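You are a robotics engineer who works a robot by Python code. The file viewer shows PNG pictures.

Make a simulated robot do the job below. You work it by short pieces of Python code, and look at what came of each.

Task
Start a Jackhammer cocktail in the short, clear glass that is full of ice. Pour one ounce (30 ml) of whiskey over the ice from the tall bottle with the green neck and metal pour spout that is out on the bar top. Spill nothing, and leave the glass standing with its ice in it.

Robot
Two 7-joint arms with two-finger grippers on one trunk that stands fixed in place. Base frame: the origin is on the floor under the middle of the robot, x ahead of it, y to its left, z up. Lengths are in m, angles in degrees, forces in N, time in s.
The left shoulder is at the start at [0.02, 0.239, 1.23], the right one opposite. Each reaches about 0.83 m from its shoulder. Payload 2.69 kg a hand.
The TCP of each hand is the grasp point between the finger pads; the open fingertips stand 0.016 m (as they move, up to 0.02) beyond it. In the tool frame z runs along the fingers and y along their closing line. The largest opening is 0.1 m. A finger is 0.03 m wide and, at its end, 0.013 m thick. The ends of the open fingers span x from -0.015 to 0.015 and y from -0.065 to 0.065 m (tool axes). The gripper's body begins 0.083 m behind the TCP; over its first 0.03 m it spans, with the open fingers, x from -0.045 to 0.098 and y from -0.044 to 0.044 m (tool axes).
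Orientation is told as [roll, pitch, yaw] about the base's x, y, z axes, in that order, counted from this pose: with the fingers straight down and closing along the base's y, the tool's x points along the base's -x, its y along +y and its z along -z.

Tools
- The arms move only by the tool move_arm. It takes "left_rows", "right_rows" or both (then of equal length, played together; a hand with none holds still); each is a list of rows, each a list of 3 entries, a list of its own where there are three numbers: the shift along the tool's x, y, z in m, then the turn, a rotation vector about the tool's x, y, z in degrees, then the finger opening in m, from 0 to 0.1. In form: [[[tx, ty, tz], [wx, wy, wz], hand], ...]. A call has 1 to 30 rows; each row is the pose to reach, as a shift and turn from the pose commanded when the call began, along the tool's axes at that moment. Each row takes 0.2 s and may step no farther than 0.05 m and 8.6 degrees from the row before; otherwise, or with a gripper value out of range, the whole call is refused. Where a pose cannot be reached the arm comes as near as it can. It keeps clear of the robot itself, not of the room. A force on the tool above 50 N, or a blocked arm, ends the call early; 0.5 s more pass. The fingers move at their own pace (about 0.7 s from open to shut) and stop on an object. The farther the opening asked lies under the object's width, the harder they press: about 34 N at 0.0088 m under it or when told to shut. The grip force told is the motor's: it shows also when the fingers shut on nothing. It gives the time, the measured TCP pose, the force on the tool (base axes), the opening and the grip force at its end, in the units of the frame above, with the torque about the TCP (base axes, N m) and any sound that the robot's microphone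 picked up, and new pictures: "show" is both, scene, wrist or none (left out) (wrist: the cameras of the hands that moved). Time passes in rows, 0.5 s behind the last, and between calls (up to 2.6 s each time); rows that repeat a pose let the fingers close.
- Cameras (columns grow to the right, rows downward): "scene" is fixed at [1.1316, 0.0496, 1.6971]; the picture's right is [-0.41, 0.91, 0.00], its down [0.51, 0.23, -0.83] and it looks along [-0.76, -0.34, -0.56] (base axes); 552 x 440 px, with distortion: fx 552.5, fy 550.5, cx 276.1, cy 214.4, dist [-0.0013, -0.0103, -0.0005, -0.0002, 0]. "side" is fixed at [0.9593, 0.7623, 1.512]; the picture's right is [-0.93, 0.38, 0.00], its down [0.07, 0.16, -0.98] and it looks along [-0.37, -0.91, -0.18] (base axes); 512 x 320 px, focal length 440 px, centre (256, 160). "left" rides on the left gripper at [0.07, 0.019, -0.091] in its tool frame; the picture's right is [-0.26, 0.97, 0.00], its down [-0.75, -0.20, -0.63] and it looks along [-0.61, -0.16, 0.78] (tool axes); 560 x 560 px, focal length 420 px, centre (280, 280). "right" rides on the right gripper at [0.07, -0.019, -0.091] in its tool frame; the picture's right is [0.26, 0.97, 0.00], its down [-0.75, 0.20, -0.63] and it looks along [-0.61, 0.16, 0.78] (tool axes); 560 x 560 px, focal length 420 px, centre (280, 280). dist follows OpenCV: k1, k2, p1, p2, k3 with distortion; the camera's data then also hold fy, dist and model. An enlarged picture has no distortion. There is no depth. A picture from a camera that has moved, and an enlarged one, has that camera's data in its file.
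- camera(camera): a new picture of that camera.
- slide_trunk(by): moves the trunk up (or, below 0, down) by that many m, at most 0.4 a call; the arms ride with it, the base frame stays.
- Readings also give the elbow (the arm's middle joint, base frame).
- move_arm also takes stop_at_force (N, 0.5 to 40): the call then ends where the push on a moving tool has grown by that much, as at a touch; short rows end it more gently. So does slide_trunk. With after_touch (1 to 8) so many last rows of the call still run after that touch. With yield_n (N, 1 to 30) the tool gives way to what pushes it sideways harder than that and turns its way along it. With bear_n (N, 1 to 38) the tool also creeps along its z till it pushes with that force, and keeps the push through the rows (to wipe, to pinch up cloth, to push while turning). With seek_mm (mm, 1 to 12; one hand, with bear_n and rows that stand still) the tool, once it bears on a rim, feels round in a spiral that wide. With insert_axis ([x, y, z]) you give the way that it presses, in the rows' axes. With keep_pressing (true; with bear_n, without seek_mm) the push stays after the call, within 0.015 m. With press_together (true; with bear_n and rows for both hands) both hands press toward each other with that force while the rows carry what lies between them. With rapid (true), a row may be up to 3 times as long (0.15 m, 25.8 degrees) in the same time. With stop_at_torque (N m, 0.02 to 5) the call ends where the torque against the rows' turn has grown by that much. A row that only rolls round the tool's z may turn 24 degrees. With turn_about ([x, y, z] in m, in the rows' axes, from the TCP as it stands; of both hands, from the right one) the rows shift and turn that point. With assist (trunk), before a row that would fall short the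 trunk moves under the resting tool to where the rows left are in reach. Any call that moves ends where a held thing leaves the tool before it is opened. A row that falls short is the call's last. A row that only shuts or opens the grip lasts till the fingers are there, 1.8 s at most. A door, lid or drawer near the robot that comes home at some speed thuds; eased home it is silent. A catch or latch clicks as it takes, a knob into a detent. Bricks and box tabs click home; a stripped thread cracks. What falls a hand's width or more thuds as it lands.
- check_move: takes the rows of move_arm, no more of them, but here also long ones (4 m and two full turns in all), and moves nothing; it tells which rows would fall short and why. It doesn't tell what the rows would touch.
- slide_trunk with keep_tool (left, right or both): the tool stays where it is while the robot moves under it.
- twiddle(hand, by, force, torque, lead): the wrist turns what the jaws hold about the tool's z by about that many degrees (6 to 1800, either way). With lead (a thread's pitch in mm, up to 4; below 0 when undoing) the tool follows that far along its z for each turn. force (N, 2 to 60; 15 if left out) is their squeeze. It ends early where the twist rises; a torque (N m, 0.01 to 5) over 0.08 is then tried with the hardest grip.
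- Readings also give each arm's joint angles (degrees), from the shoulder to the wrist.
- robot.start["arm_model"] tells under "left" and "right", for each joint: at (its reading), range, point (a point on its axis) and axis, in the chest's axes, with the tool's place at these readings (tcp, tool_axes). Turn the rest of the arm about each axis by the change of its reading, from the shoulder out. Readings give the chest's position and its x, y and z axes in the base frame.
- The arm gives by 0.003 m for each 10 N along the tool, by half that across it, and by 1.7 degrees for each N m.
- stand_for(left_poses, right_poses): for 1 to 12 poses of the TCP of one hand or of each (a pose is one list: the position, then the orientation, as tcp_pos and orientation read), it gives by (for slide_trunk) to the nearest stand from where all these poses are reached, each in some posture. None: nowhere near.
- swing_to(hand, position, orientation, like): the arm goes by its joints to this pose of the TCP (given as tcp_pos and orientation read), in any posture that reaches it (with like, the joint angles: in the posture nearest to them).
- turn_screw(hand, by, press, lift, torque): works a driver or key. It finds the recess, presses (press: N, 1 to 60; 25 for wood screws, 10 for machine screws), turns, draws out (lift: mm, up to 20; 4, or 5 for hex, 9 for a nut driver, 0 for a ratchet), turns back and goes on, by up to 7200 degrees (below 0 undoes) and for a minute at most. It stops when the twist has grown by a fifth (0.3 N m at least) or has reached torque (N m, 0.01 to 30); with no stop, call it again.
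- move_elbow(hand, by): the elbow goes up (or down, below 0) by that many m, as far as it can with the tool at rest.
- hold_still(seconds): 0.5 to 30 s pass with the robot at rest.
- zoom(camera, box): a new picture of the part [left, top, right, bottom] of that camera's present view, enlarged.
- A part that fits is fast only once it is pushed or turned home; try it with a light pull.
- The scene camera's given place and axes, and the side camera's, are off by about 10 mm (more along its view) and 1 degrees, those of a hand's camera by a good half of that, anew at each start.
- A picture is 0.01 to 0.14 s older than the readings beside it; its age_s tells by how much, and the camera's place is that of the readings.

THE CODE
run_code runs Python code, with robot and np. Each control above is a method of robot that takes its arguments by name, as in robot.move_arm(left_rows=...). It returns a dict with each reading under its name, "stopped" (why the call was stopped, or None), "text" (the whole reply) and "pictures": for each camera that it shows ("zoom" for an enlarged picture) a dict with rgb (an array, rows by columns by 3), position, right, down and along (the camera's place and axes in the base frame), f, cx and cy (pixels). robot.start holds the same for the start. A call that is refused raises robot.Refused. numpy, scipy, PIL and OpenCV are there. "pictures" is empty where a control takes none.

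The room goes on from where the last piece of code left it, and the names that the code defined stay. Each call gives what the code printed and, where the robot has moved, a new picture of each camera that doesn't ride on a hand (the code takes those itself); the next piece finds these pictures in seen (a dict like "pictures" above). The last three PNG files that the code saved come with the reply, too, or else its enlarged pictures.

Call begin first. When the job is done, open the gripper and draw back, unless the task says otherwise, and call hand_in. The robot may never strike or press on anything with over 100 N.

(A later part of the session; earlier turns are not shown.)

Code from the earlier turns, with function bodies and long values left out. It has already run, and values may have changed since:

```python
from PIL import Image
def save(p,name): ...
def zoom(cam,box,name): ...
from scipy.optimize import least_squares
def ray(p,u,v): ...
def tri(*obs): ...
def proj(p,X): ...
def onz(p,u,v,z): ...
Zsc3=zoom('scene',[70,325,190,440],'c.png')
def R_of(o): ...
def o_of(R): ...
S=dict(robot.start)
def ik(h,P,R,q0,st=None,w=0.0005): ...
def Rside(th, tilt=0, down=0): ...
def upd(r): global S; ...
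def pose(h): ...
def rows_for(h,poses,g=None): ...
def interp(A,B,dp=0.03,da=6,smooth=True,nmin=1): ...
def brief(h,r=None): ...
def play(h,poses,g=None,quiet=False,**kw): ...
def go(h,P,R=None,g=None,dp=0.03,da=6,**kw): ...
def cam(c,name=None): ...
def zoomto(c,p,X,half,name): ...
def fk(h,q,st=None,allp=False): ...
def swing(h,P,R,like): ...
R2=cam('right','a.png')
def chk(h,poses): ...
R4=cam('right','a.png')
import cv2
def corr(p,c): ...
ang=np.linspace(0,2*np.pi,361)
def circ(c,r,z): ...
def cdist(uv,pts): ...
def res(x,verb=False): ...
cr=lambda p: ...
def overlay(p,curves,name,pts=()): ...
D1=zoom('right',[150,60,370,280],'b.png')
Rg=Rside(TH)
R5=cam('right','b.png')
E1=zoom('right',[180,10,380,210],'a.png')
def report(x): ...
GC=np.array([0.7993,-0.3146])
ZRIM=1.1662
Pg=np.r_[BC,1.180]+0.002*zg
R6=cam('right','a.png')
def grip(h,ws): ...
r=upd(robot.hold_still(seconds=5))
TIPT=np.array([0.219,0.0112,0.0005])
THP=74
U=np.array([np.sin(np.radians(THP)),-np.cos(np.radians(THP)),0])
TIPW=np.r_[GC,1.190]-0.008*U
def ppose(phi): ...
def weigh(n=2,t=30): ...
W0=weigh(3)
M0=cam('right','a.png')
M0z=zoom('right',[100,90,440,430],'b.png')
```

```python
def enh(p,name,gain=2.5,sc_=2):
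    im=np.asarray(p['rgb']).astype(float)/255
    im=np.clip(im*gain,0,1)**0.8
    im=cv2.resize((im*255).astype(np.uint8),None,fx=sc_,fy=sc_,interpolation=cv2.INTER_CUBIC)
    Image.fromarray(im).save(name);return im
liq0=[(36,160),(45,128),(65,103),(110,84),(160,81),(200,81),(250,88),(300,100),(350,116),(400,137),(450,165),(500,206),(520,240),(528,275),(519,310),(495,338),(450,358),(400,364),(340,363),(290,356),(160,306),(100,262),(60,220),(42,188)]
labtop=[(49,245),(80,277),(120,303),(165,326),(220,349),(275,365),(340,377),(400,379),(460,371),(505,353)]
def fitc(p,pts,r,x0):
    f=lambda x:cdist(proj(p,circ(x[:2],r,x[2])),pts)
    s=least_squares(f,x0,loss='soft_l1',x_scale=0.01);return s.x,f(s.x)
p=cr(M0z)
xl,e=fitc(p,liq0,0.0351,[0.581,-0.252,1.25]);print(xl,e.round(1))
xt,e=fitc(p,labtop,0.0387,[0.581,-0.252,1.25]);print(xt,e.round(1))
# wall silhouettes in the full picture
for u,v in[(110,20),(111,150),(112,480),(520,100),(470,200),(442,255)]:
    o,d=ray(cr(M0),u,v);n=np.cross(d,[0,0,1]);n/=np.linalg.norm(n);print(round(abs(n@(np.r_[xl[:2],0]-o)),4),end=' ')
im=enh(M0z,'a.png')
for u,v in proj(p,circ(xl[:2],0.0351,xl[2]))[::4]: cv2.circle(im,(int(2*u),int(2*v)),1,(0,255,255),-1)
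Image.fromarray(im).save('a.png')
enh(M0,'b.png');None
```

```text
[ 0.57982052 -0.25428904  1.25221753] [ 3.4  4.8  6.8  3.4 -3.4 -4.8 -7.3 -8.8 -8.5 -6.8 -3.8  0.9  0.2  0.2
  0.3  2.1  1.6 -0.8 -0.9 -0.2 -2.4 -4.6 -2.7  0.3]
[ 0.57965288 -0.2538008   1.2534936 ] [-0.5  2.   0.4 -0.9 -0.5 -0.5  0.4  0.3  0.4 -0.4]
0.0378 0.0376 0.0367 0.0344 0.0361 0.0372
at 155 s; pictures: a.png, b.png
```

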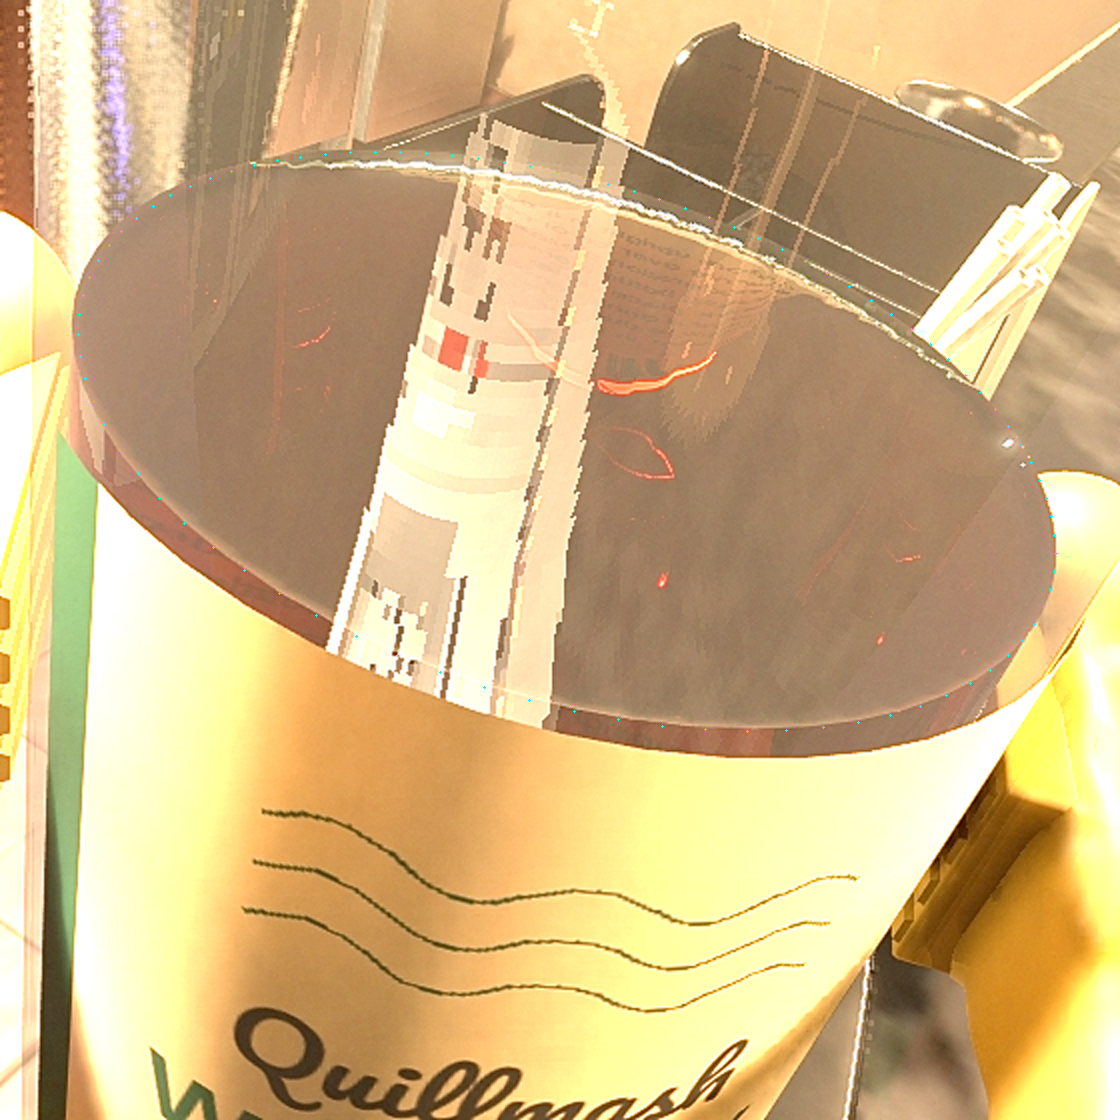

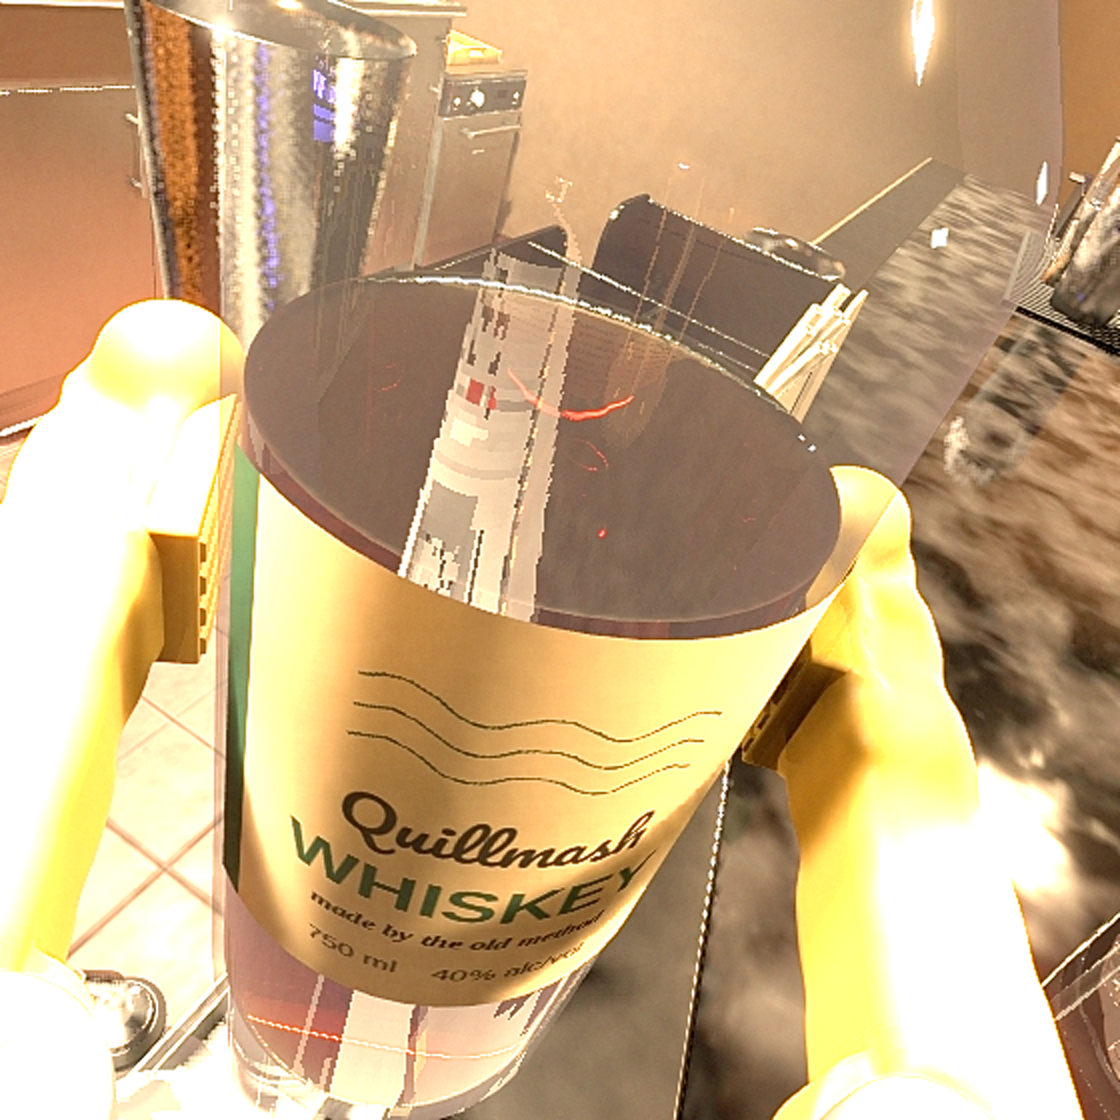

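```python
liq0=np.array([(72,330),(80,280),(108,235),(160,198),(220,172),(300,162),(400,162),(500,173),(600,196),(700,228),(800,273),(900,330),(980,392),(1030,460),(1056,545),(1040,615),(990,675),(900,714),(800,728),(680,727),(580,712),(500,693),(320,612),(200,530),(120,445),(84,380)])/2
labtop=np.array([(58,433),(98,486),(160,548),(240,603),(325,651),(440,697),(555,730),(680,752),(800,758),(920,742),(1010,707),(1050,672)])/2
labbot=np.array([(224,876),(240,902),(280,948),(330,981),(390,1001),(450,1007),(510,995),(560,978),(592,952)])/2
sil=np.array([(217,300),(219,420),(222,700),(226,950),(232,1060),(905,480),(860,560),(560,1020)])/2
def circ3(c,n,r):
    n=n/np.linalg.norm(n);a=np.cross(n,[1,0,0.]);a/=np.linalg.norm(a);b=np.cross(n,a)
    return c+r*(np.cos(ang)[:,None]*a+np.sin(ang)[:,None]*b)
def resb(x,verb=False):
    c=x[:3];n=np.array([x[3],x[4],1.]);n/=np.linalg.norm(n)
    e1=cdist(proj(cr(M0z),circ3(c,n,x[5])),liq0)*0.6
    e2=cdist(proj(cr(M0z),circ3(c+n*x[6],n,0.0387)),labtop)*0.6
    e3=cdist(proj(cr(M0),circ3(c+n*x[7],n,0.0387)),labbot)
    e4=[]
    for u,v in sil:
        o,d=ray(cr(M0),u,v);m=np.cross(d,n);m/=np.linalg.norm(m);e4.append((abs(m@(c-o))-0.0385)*420/0.12*0.4)
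    if verb: print(e1.round(1),e2.round(1),e3.round(1),np.round(e4,1),sep='\n')
    return np.r_[e1,e2,e3,e4]
s=least_squares(resb,np.r_[xl,0,0,0.0351,0.001,-0.077],loss='soft_l1',x_scale=0.01);XB=s.x;resb(XB,True);print(XB.round(4),np.degrees(XB[3:5]))
print('ml per mm',np.pi*XB[5]**2*1e3)
```

```text
[-0.3  0.1  0.5  0.3  1.  -0.4 -1.1 -1.1 -1.3 -1.  -0.8  0.6  2.3  1.8
  0.7 -0.4  0.4  0.2 -0.2  0.5  0.8  1.3 -0.6 -1.2 -1.5 -1.1]
[ 0.9  0.6  1.   0.2  0.3 -0.4 -0.8 -0.7 -0.3 -0.1  0.5 -0.1]
[ 1.2  0.5  0.7  0.6 -0.1 -0.3 -2.2 -0.7 -2.1]
[ 0.5 -0.1 -1.7 -4.7 -8.4 -0.2  0.6  0. ]
[ 5.8050e-01 -2.5240e-01  1.2508e+00  1.4600e-02  1.6800e-02  3.6200e-02
  3.0000e-04 -7.6200e-02] [0.83479658 0.96331255]
ml per mm 4.106253577052207
at 155 s; pictures: none, as the robot has not moved
```

```python
def tiltpath(a,b,step=4):
    n=max(2,int(np.ceil(abs(b-a)/step*1.5)));s=np.arange(1,n+1)/n;s=s*s*(3-2*s)
    return [ppose(a+(b-a)*t) for t in s]
play('right',tiltpath(0,72,4))
r=upd(robot.hold_still(seconds=2));brief('right');print(r['right_mean force'])
T72=cam('right','a.png')
Sa=zoom('scene',[70,230,330,440],'b.png')
Sb=zoom('side',[115,160,275,270],'c.png')
```

```text
right t 161.0 [0.5804, -0.2514, 1.1962] [-90.0, 17.8, 164.0] F [0.8, 1.0, -9.7] M [-0.08, -0.14, 0.01] w 0.0768 32.2 q [126.8, 26.5, -4.1, 75.5, -104.2, 88.2, -60.1] stop None
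   err [-0.3  1.   0.5] [ 0.06  0.19 -0.  ]
right t 163.0 [0.5804, -0.2515, 1.1961] [-90.0, 17.8, 164.0] F [0.5, 1.0, -9.8] M [-0.04, -0.18, 0.05] w 0.0768 32.7 q [126.8, 26.5, -4.1, 75.4, -104.2, 88.2, -60.0] stop None
[-0.1, -0.05, -9.94]
at 163 s; pictures: scene, side, a.png, b.png, c.png
```

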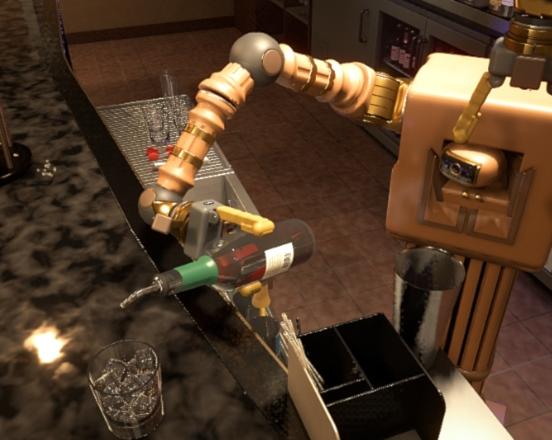

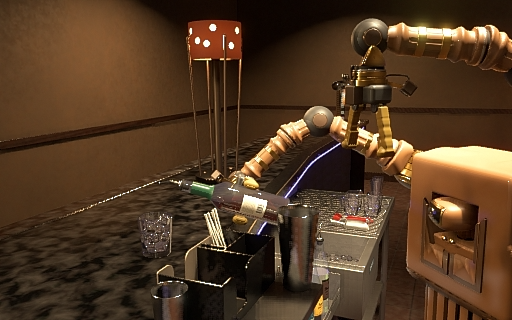

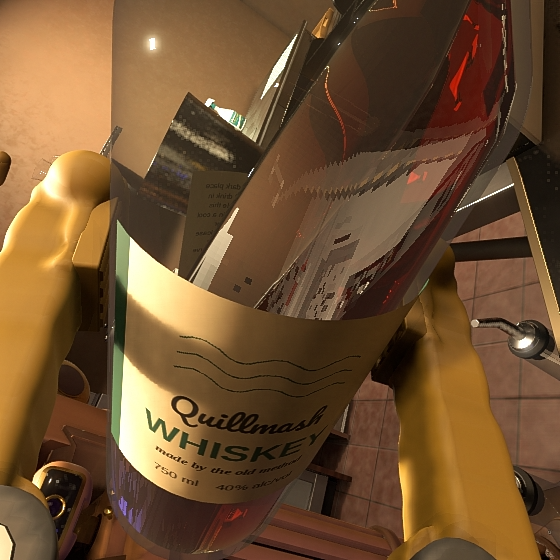

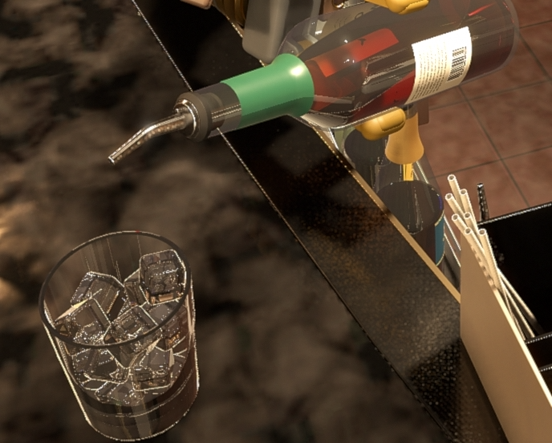

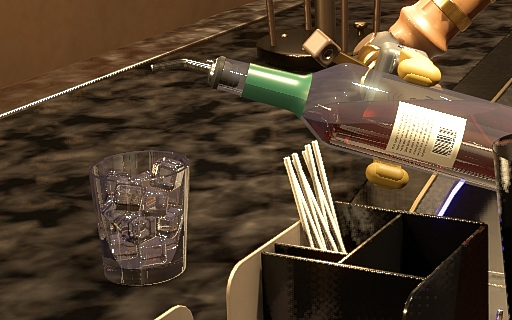

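```python
Sc=zoom('side',[135,168,215,232],'c.png')
enh(Sc,'c.png',2.0,2)
rimS=tri((Zsc3,250,164),(Sb,140,163));print('rim',rimS)
print('tip',tri((Sa,111,159),(Sb,151,66)))
P,R=pose('right');print('model tip',P+R@TIPT,'model rim',GC,ZRIM)
```

```text
rim (array([ 0.7992, -0.2991,  1.1827]), [0.0047, 0.0047])
tip (array([ 0.7846, -0.298 ,  1.2677]), [0.0021, 0.0021])
model tip [ 0.78426774 -0.30943798  1.25238342] model rim [ 0.7993 -0.3146] 1.1662
at 163 s; pictures: c.png
```

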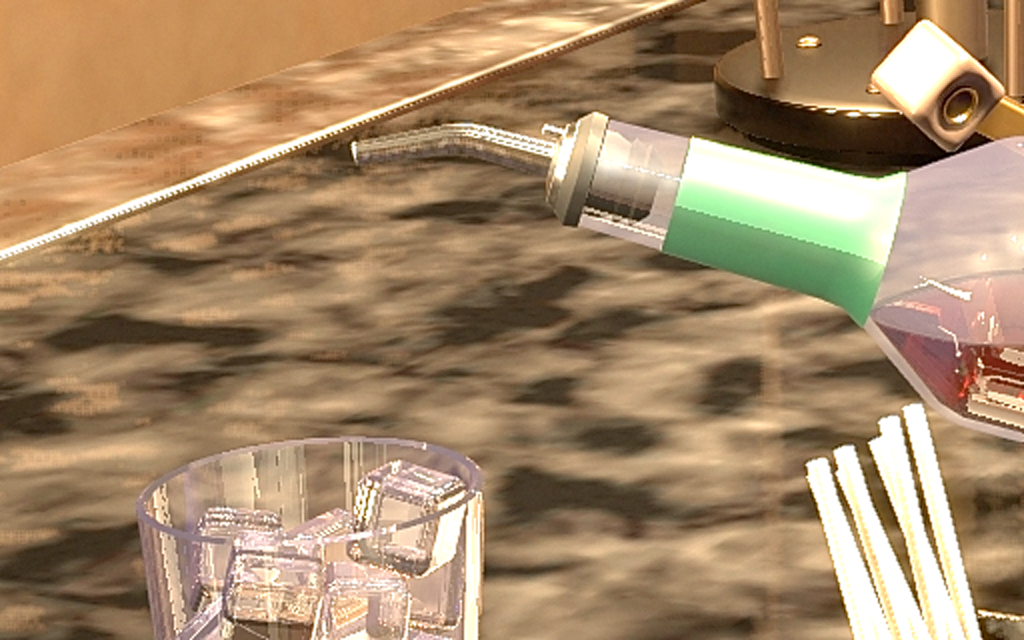

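```python
play('right',tiltpath(72,81,2))
upd(robot.hold_still(seconds=1.5))
Pa=zoom('side',[125,180,221,260],'a.png')
def pour(phi,hold_rows=0,pic=None,lo=81,step=2.75):
    n=int(np.ceil((phi-lo)/step))
    up=[ppose(a) for a in np.linspace(lo,phi,n+1)[1:]]+[ppose(phi)]*hold_rows
    dn=[ppose(a) for a in np.linspace(phi,lo,n+1)[1:]]+[ppose(lo-2),ppose(lo-3)]
    t0=S['time_s'];out=None
    if pic:
        try:
            play('right',up,quiet=True);t1=S['time_s'];o=o_of(pose('right')[1])
            z=robot.zoom(camera=pic[0],box=pic[1]);out=z['pictures']['zoom'];print('t0',t0,'t1',t1,o,'zoom t',z.get('time_s'))
        finally:
            play('right',dn)
    else: play('right',up+dn)
    return out
Pb=pour(92,0,('side',[125,180,221,260]))
enh(Pa,'a.png',1.6,2);enh(Pb,'b.png',1.6,2)
Pc=zoom('scene',[70,310,200,440],'c.png')
```

```text
right t 164.7 [0.5811, -0.2525, 1.1949] [-89.8, 9.3, 164.3] F [0.5, 0.0, -10.2] M [-0.06, -0.13, 0.02] w 0.0768 32.4 q [126.2, 26.0, -4.6, 74.9, -103.7, 88.9, -51.4] stop None
   err [ 0.4 -0.1  1.3] [-0.27 -0.23  0.27]
t0 166.2 t1 167.6 [-90.1  -1.9 164.1] zoom t None
right t 169.6 [0.5804, -0.252, 1.1935] [-89.9, 11.9, 163.9] F [-0.4, 0.4, -10.4] M [-0.03, -0.14, 0.0] w 0.0768 32.2 q [126.9, 26.6, -4.1, 75.7, -104.2, 87.9, -54.0] stop None
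   err [-0.3  0.4 -0.2] [-0.07  0.12 -0.12]
at 171 s; pictures: scene, side, a.png, b.png, c.png
```

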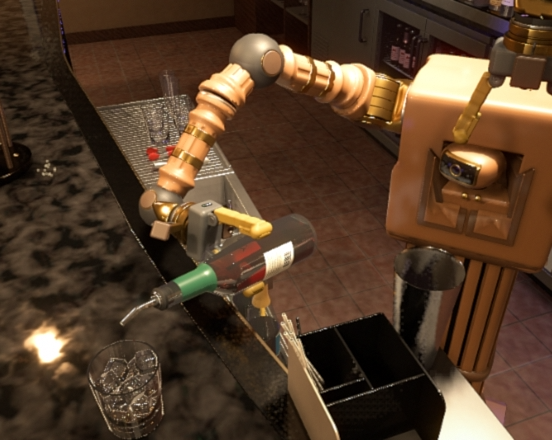

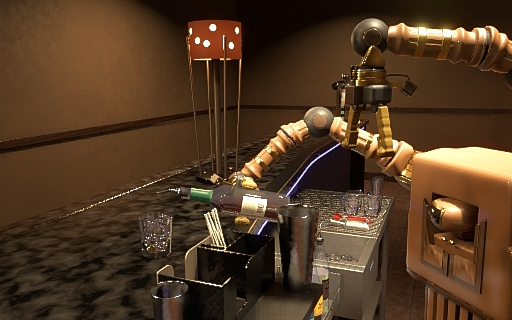

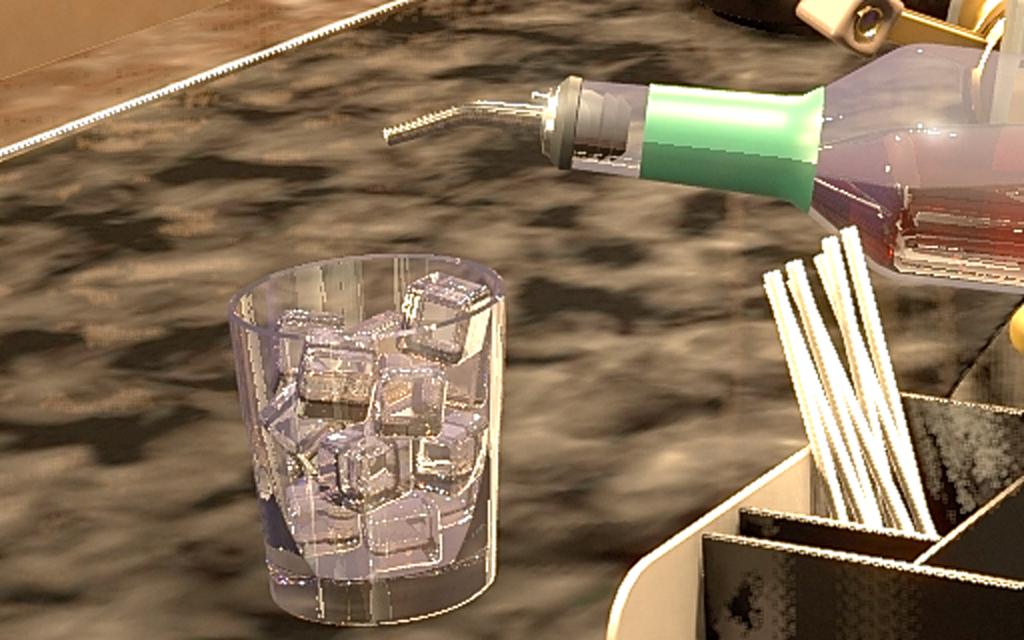

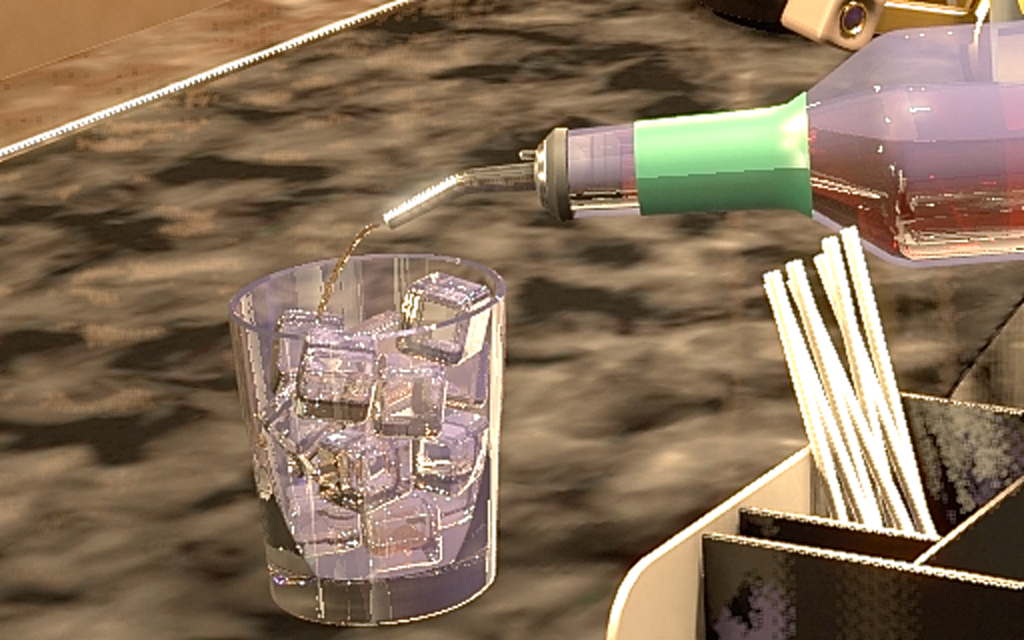

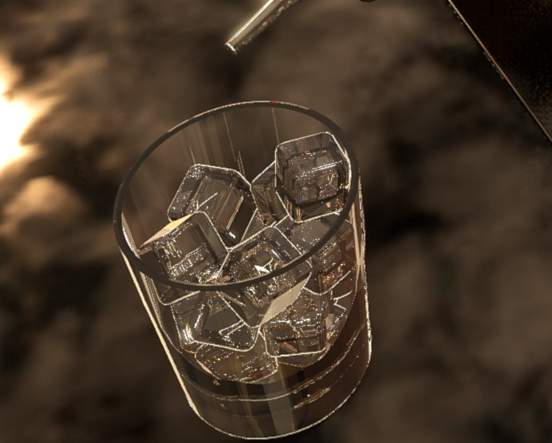

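```python
def upright(frm=78):
    upd(robot.hold_still(seconds=1.5))
    play('right',tiltpath(frm,0,4))
    upd(robot.hold_still(seconds=6));brief('right')
    return zoom('right',[100,90,440,430],'z.png')
def gauge(Z,name,mls=(0,10,20,30,40),gain=2.5):
    im=enh(Z,name,gain)
    p=cr(M0z);n=np.array([XB[3],XB[4],1.]);n/=np.linalg.norm(n)
    cols=[(0,255,255),(0,255,0),(255,255,0),(255,0,255),(0,0,255)]
    for ml,c in zip(mls,cols):
        for u,v in proj(p,circ3(XB[:3]-n*ml/3.98*1e-3,n,XB[5]))[::4]: cv2.circle(im,(int(2*u),int(2*v)),1,c,-1)
    Image.fromarray(im).save(name)
M1z=upright()
gauge(M1z,'a.png')
W1=weigh(1)
```

```text
right t 181.9 [0.5811, -0.2521, 1.2254] [-91.9, 89.7, 162.0] F [0.5, -0.2, -9.6] M [0.05, 0.0, 0.0] w 0.0764 32.4 q [130.8, 30.4, 0.9, 76.0, -110.0, 83.5, -127.4] stop None
   err [0.4 0.3 0.4] [ 0.09  0.29 -0.1 ]
right t 188.1 [0.5812, -0.2522, 1.2255] [-87.0, 89.8, 167.0] F [-0.3, -0.2, -9.7] M [0.0, 0.01, 0.01] w 0.0764 32.4 q [130.9, 30.4, 0.9, 76.0, -110.0, 83.5, -127.4] stop None
weights [[-0.05, 0.0, -9.9]] mean [-0.05  0.   -9.9 ]
at 221 s; pictures: scene, side, z.png, a.png
```

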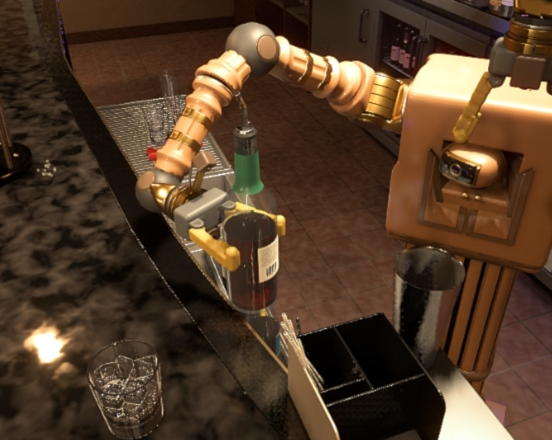

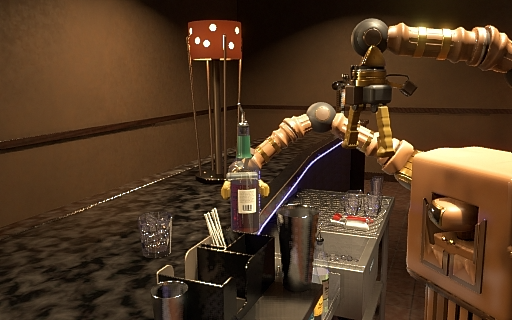

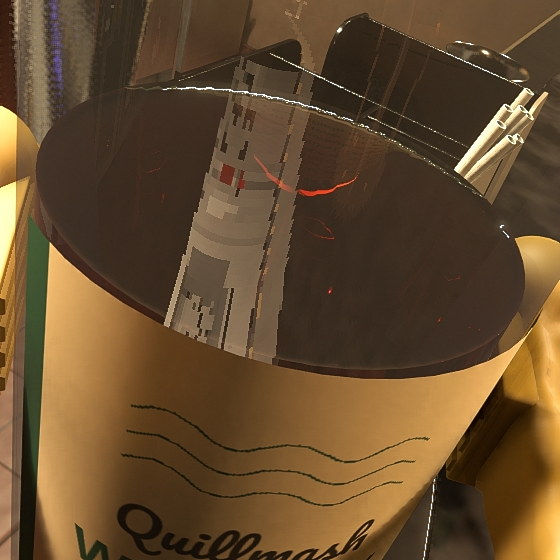

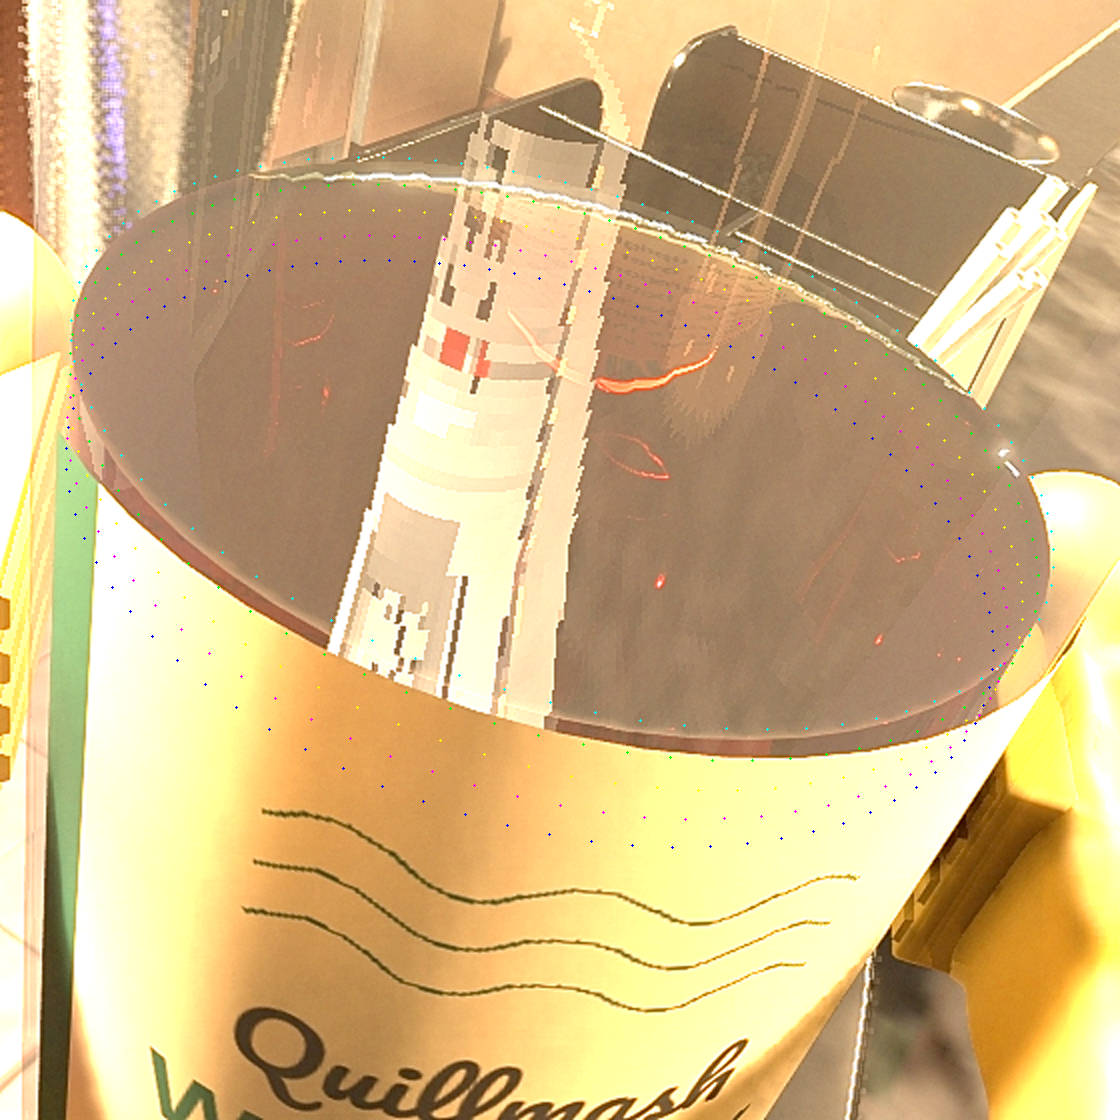

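```python
def hl(Z,guess):
    # rows of the bright line on the far edge of the surface, as ml by the fitted gauge
    g=np.asarray(Z['rgb']).astype(float).mean(2);p=cr(M0z);n=np.array([XB[3],XB[4],1.]);n/=np.linalg.norm(n)
    mls=np.arange(-5,50,1.);cur=[]
    for ml in mls:
        uv=proj(p,circ3(XB[:3]-n*ml/3.98*1e-3,n,XB[5]));i0,i1=uv[:,0].argmin(),uv[:,0].argmax()
        a,b=uv[i0],uv[i1];far=uv[uv[:,1]<np.interp(uv[:,0],[a[0],b[0]],[a[1],b[1]])];cur.append(far[far[:,0].argsort()])
    out=[]
    for u in range(160,440,4):
        vs=np.array([np.interp(u,c[:,0],c[:,1]) for c in cur]);lo,hi=np.interp([guess-4.5,guess+4.5],mls,vs).astype(int)
        col=cv2.GaussianBlur(g,(0,0),0.8)[lo:hi+1,u];k=col.argmax()
        out.append(np.interp(lo+k,vs,mls) if col[k]>np.median(col)+25 else np.nan)
    return np.array(out)
H0=hl(M0z,0);H1=hl(M1z,5);print(np.nanmedian(H0),np.nanmedian(H1-H0),np.nanpercentile(H1-H0,[20,80]),np.isfinite(H1-H0).sum())
play('right',tiltpath(0,81,4))
upd(robot.hold_still(seconds=2))
Pb2=pour(93,16,('side',[125,180,221,260]))
enh(Pb2,'b.png',1.6,2)
M2z=upright()
gauge(M2z,'a.png')
```

```text
1.7233517268410148 4.484920478671109 [3.89041048 4.52561041] 66
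right t 227.7 [0.5825, -0.253, 1.1946] [-90.0, 8.9, 164.1] F [0.4, -1.7, -9.0] M [0.0, -0.09, -0.01] w 0.0764 32.6 q [126.5, 25.9, -4.9, 75.1, -103.4, 89.0, -51.1] stop None
   err [ 1.8 -0.6  1. ] [0.03 0.1  0.1 ]
t0 229.8 t1 234.3 [-90.2  -2.9 164.3] zoom t None
right t 236.5 [0.5802, -0.2519, 1.1947] [-89.9, 11.7, 164.2] F [0.0, -0.6, -10.7] M [-0.03, -0.1, 0.0] w 0.0764 32.7 q [126.8, 26.7, -3.8, 75.3, -104.7, 88.0, -53.6] stop None
   err [-0.5  0.5  1. ] [-0.01  0.32  0.18]
right t 245.3 [0.5808, -0.2513, 1.2257] [-82.4, 89.6, 171.5] F [0.8, -0.5, -9.8] M [0.02, 0.01, 0.03] w 0.0764 32.2 q [131.0, 30.4, 0.9, 76.1, -110.1, 83.4, -127.2] stop None
   err [0.1 1.1 0.7] [ 0.06  0.4  -0.1 ]
right t 251.3 [0.581, -0.2518, 1.2256] [-82.5, 89.6, 171.4] F [0.0, -1.1, -9.7] M [0.0, -0.01, -0.02] w 0.0764 32.1 q [130.9, 30.4, 0.9, 75.9, -110.1, 83.5, -127.2] stop None
at 251 s; pictures: scene, side, b.png, z.png, a.png
```

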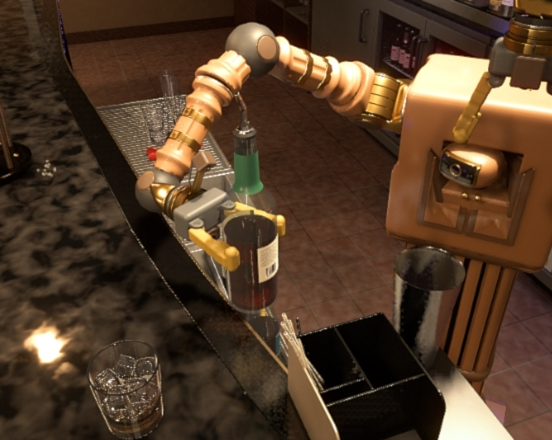

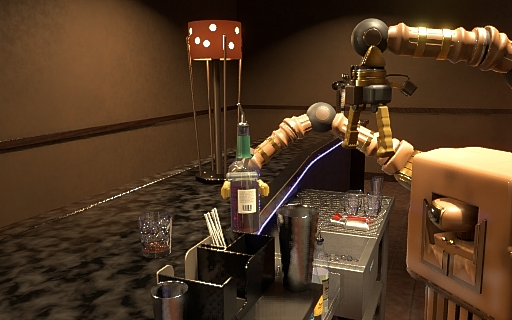

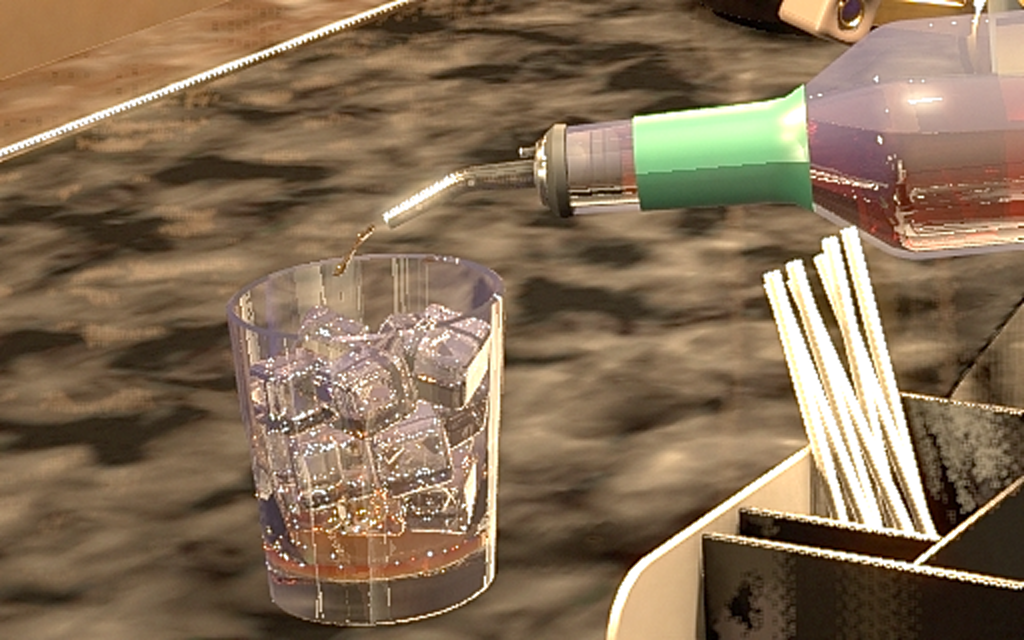

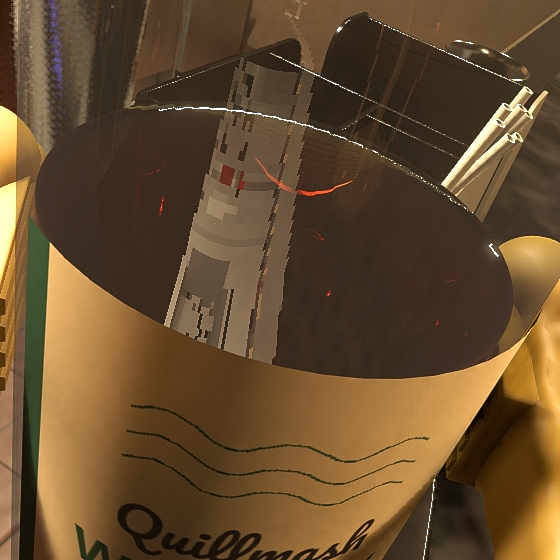

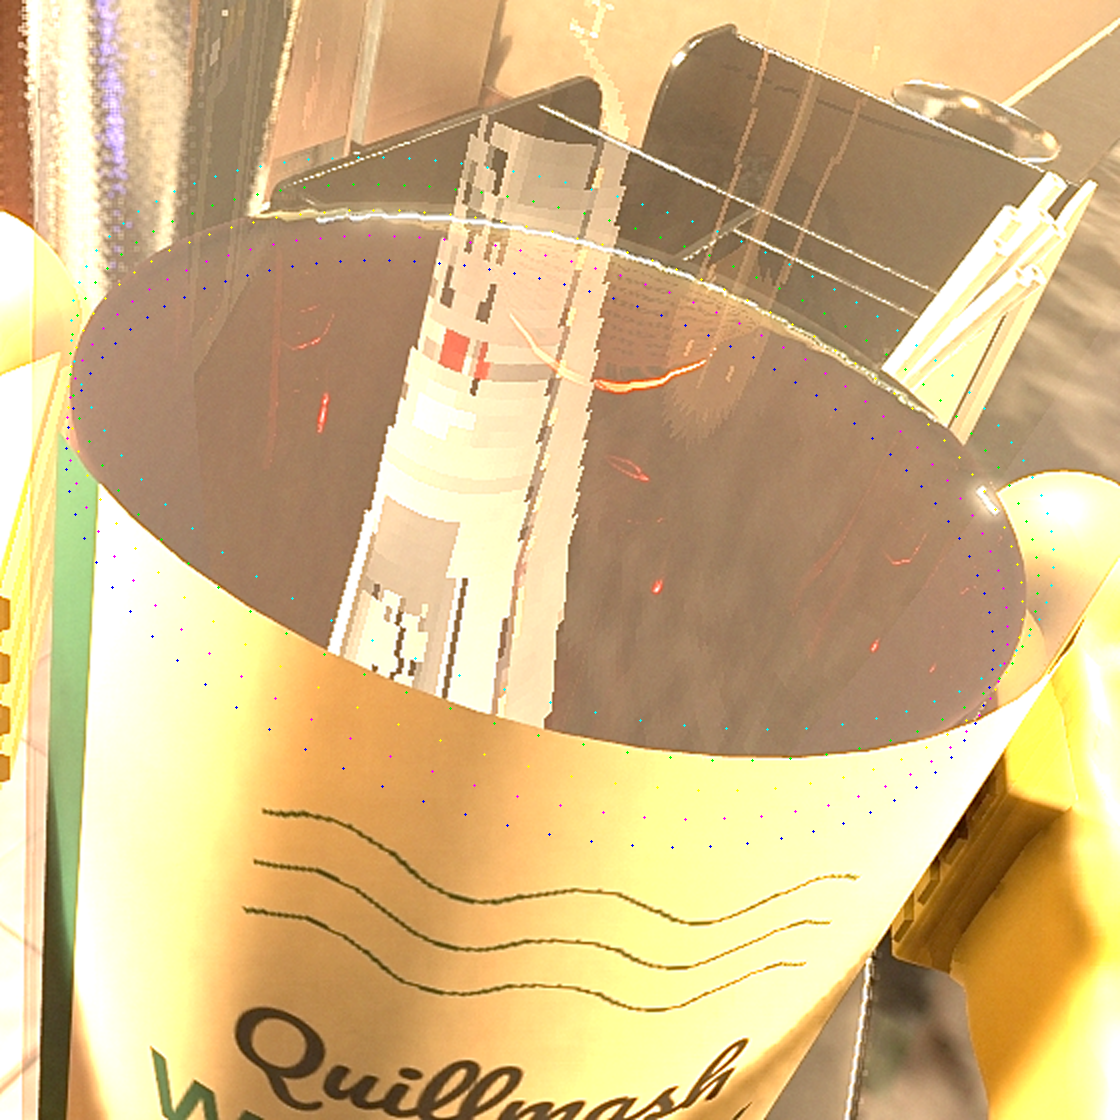

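```python
H2=hl(M2z,21);print(np.nanmedian(H2-H0),np.nanpercentile(H2-H0,[20,80]),np.isfinite(H2-H0).sum())
W2=weigh(3);print('ml by weight',(W2[:,2].mean()-W0[:,2].mean())/9.81/0.95*1000)
Pc=zoom('scene',[50,310,210,440],'c.png')
Pd=zoom('side',[125,200,195,265],'b.png');enh(Pd,'b.png',1.6,2)
```

```text
19.631995417054313 [18.7796947 19.9962197] 59
weights [[-0.03, 0.01, -9.73], [-0.01, -0.01, -9.73], [-0.02, -0.08, -9.74]] mean [-0.02  -0.027 -9.733]
ml by weight 21.102705796090692
at 341 s; pictures: scene, side, c.png, b.png
```

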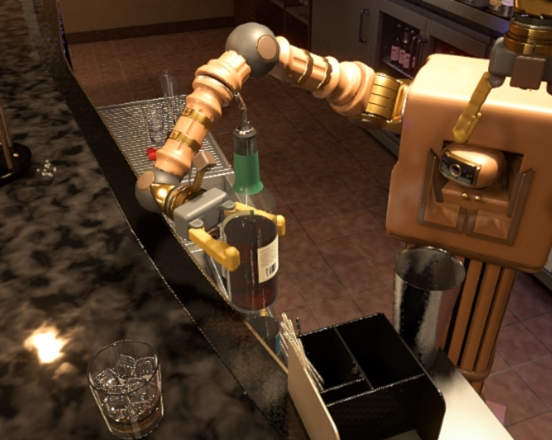

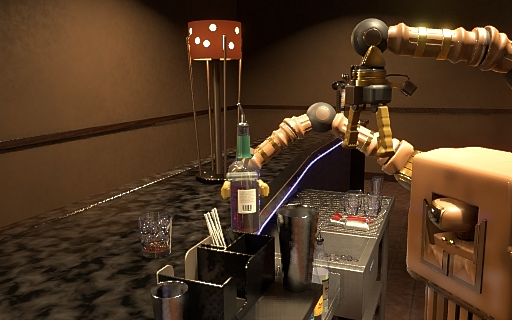

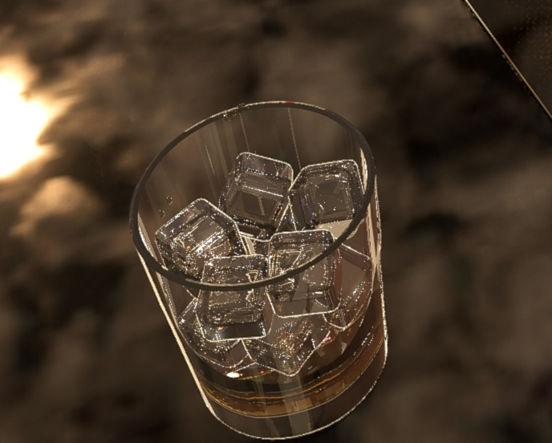

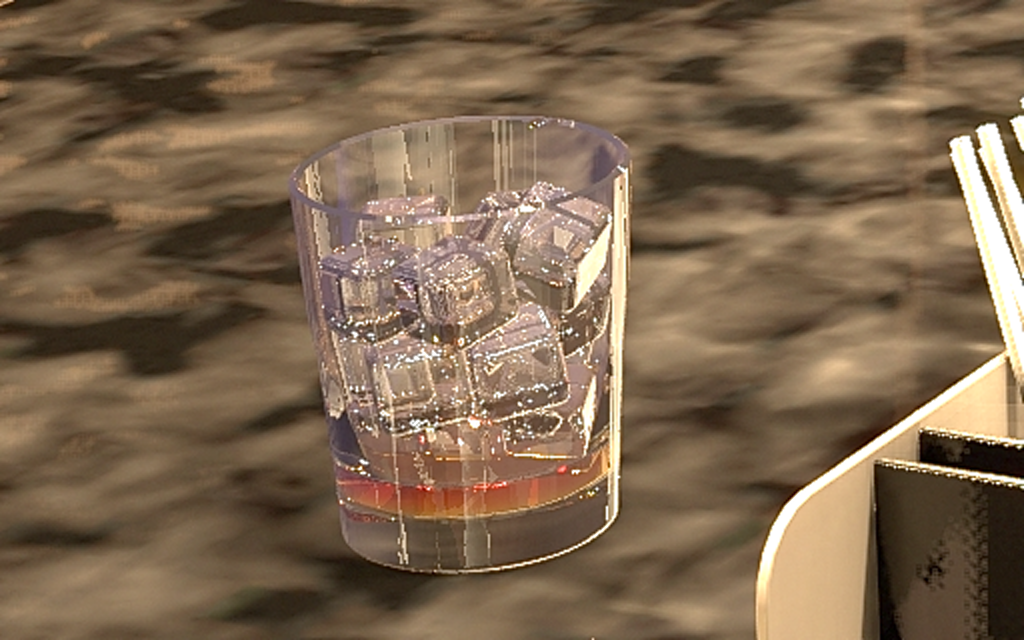

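```python
play('right',tiltpath(0,81,4))
upd(robot.hold_still(seconds=2))
Pb3=pour(93,8,('side',[125,180,221,260]))
enh(Pb3,'b.png',1.6,2)
M3z=upright()
gauge(M3z,'a.png')
H3=hl(M3z,31);print(np.nanmedian(H3-H0),np.nanpercentile(H3-H0,[20,80]),np.isfinite(H3-H0).sum())
```

```text
right t 348.4 [0.5811, -0.2507, 1.1945] [-90.0, 9.0, 164.1] F [-0.1, 0.1, -9.6] M [-0.08, -0.11, 0.0] w 0.0764 32.2 q [126.6, 25.9, -4.8, 75.3, -103.5, 88.9, -51.2] stop None
   err [0.4 1.7 0.9] [-0.   0.   0.1]
t0 350.4 t1 353.0 [-90.   -3.2 164.3] zoom t None
right t 355.4 [0.5808, -0.2518, 1.1955] [-90.3, 12.0, 163.8] F [-0.8, 0.2, -9.3] M [0.0, -0.11, 0.01] w 0.0764 32.4 q [127.0, 26.7, -4.0, 75.6, -104.2, 88.1, -54.0] stop None
   err [0.1 0.6 1.8] [ 0.28 -0.08 -0.14]
right t 364.0 [0.5799, -0.2507, 1.2245] [-70.1, 89.6, -175.7] F [-0.2, -0.1, -9.4] M [0.01, -0.01, -0.02] w 0.0764 31.9 q [130.7, 30.1, 0.7, 75.5, -110.1, 84.1, -127.0] stop None
   err [-0.8  1.7 -0.5] [-0.03  0.4   0.4 ]
right t 370.0 [0.58, -0.2507, 1.2243] [-67.3, 89.7, -172.9] F [-0.2, 0.2, -10.2] M [0.03, 0.03, 0.01] w 0.0764 32.5 q [130.6, 30.2, 0.7, 75.5, -110.1, 84.1, -127.1] stop None
27.939921206335345 [26.96234453 28.52992591] 45
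at 370 s; pictures: scene, side, b.png, z.png, a.png
```

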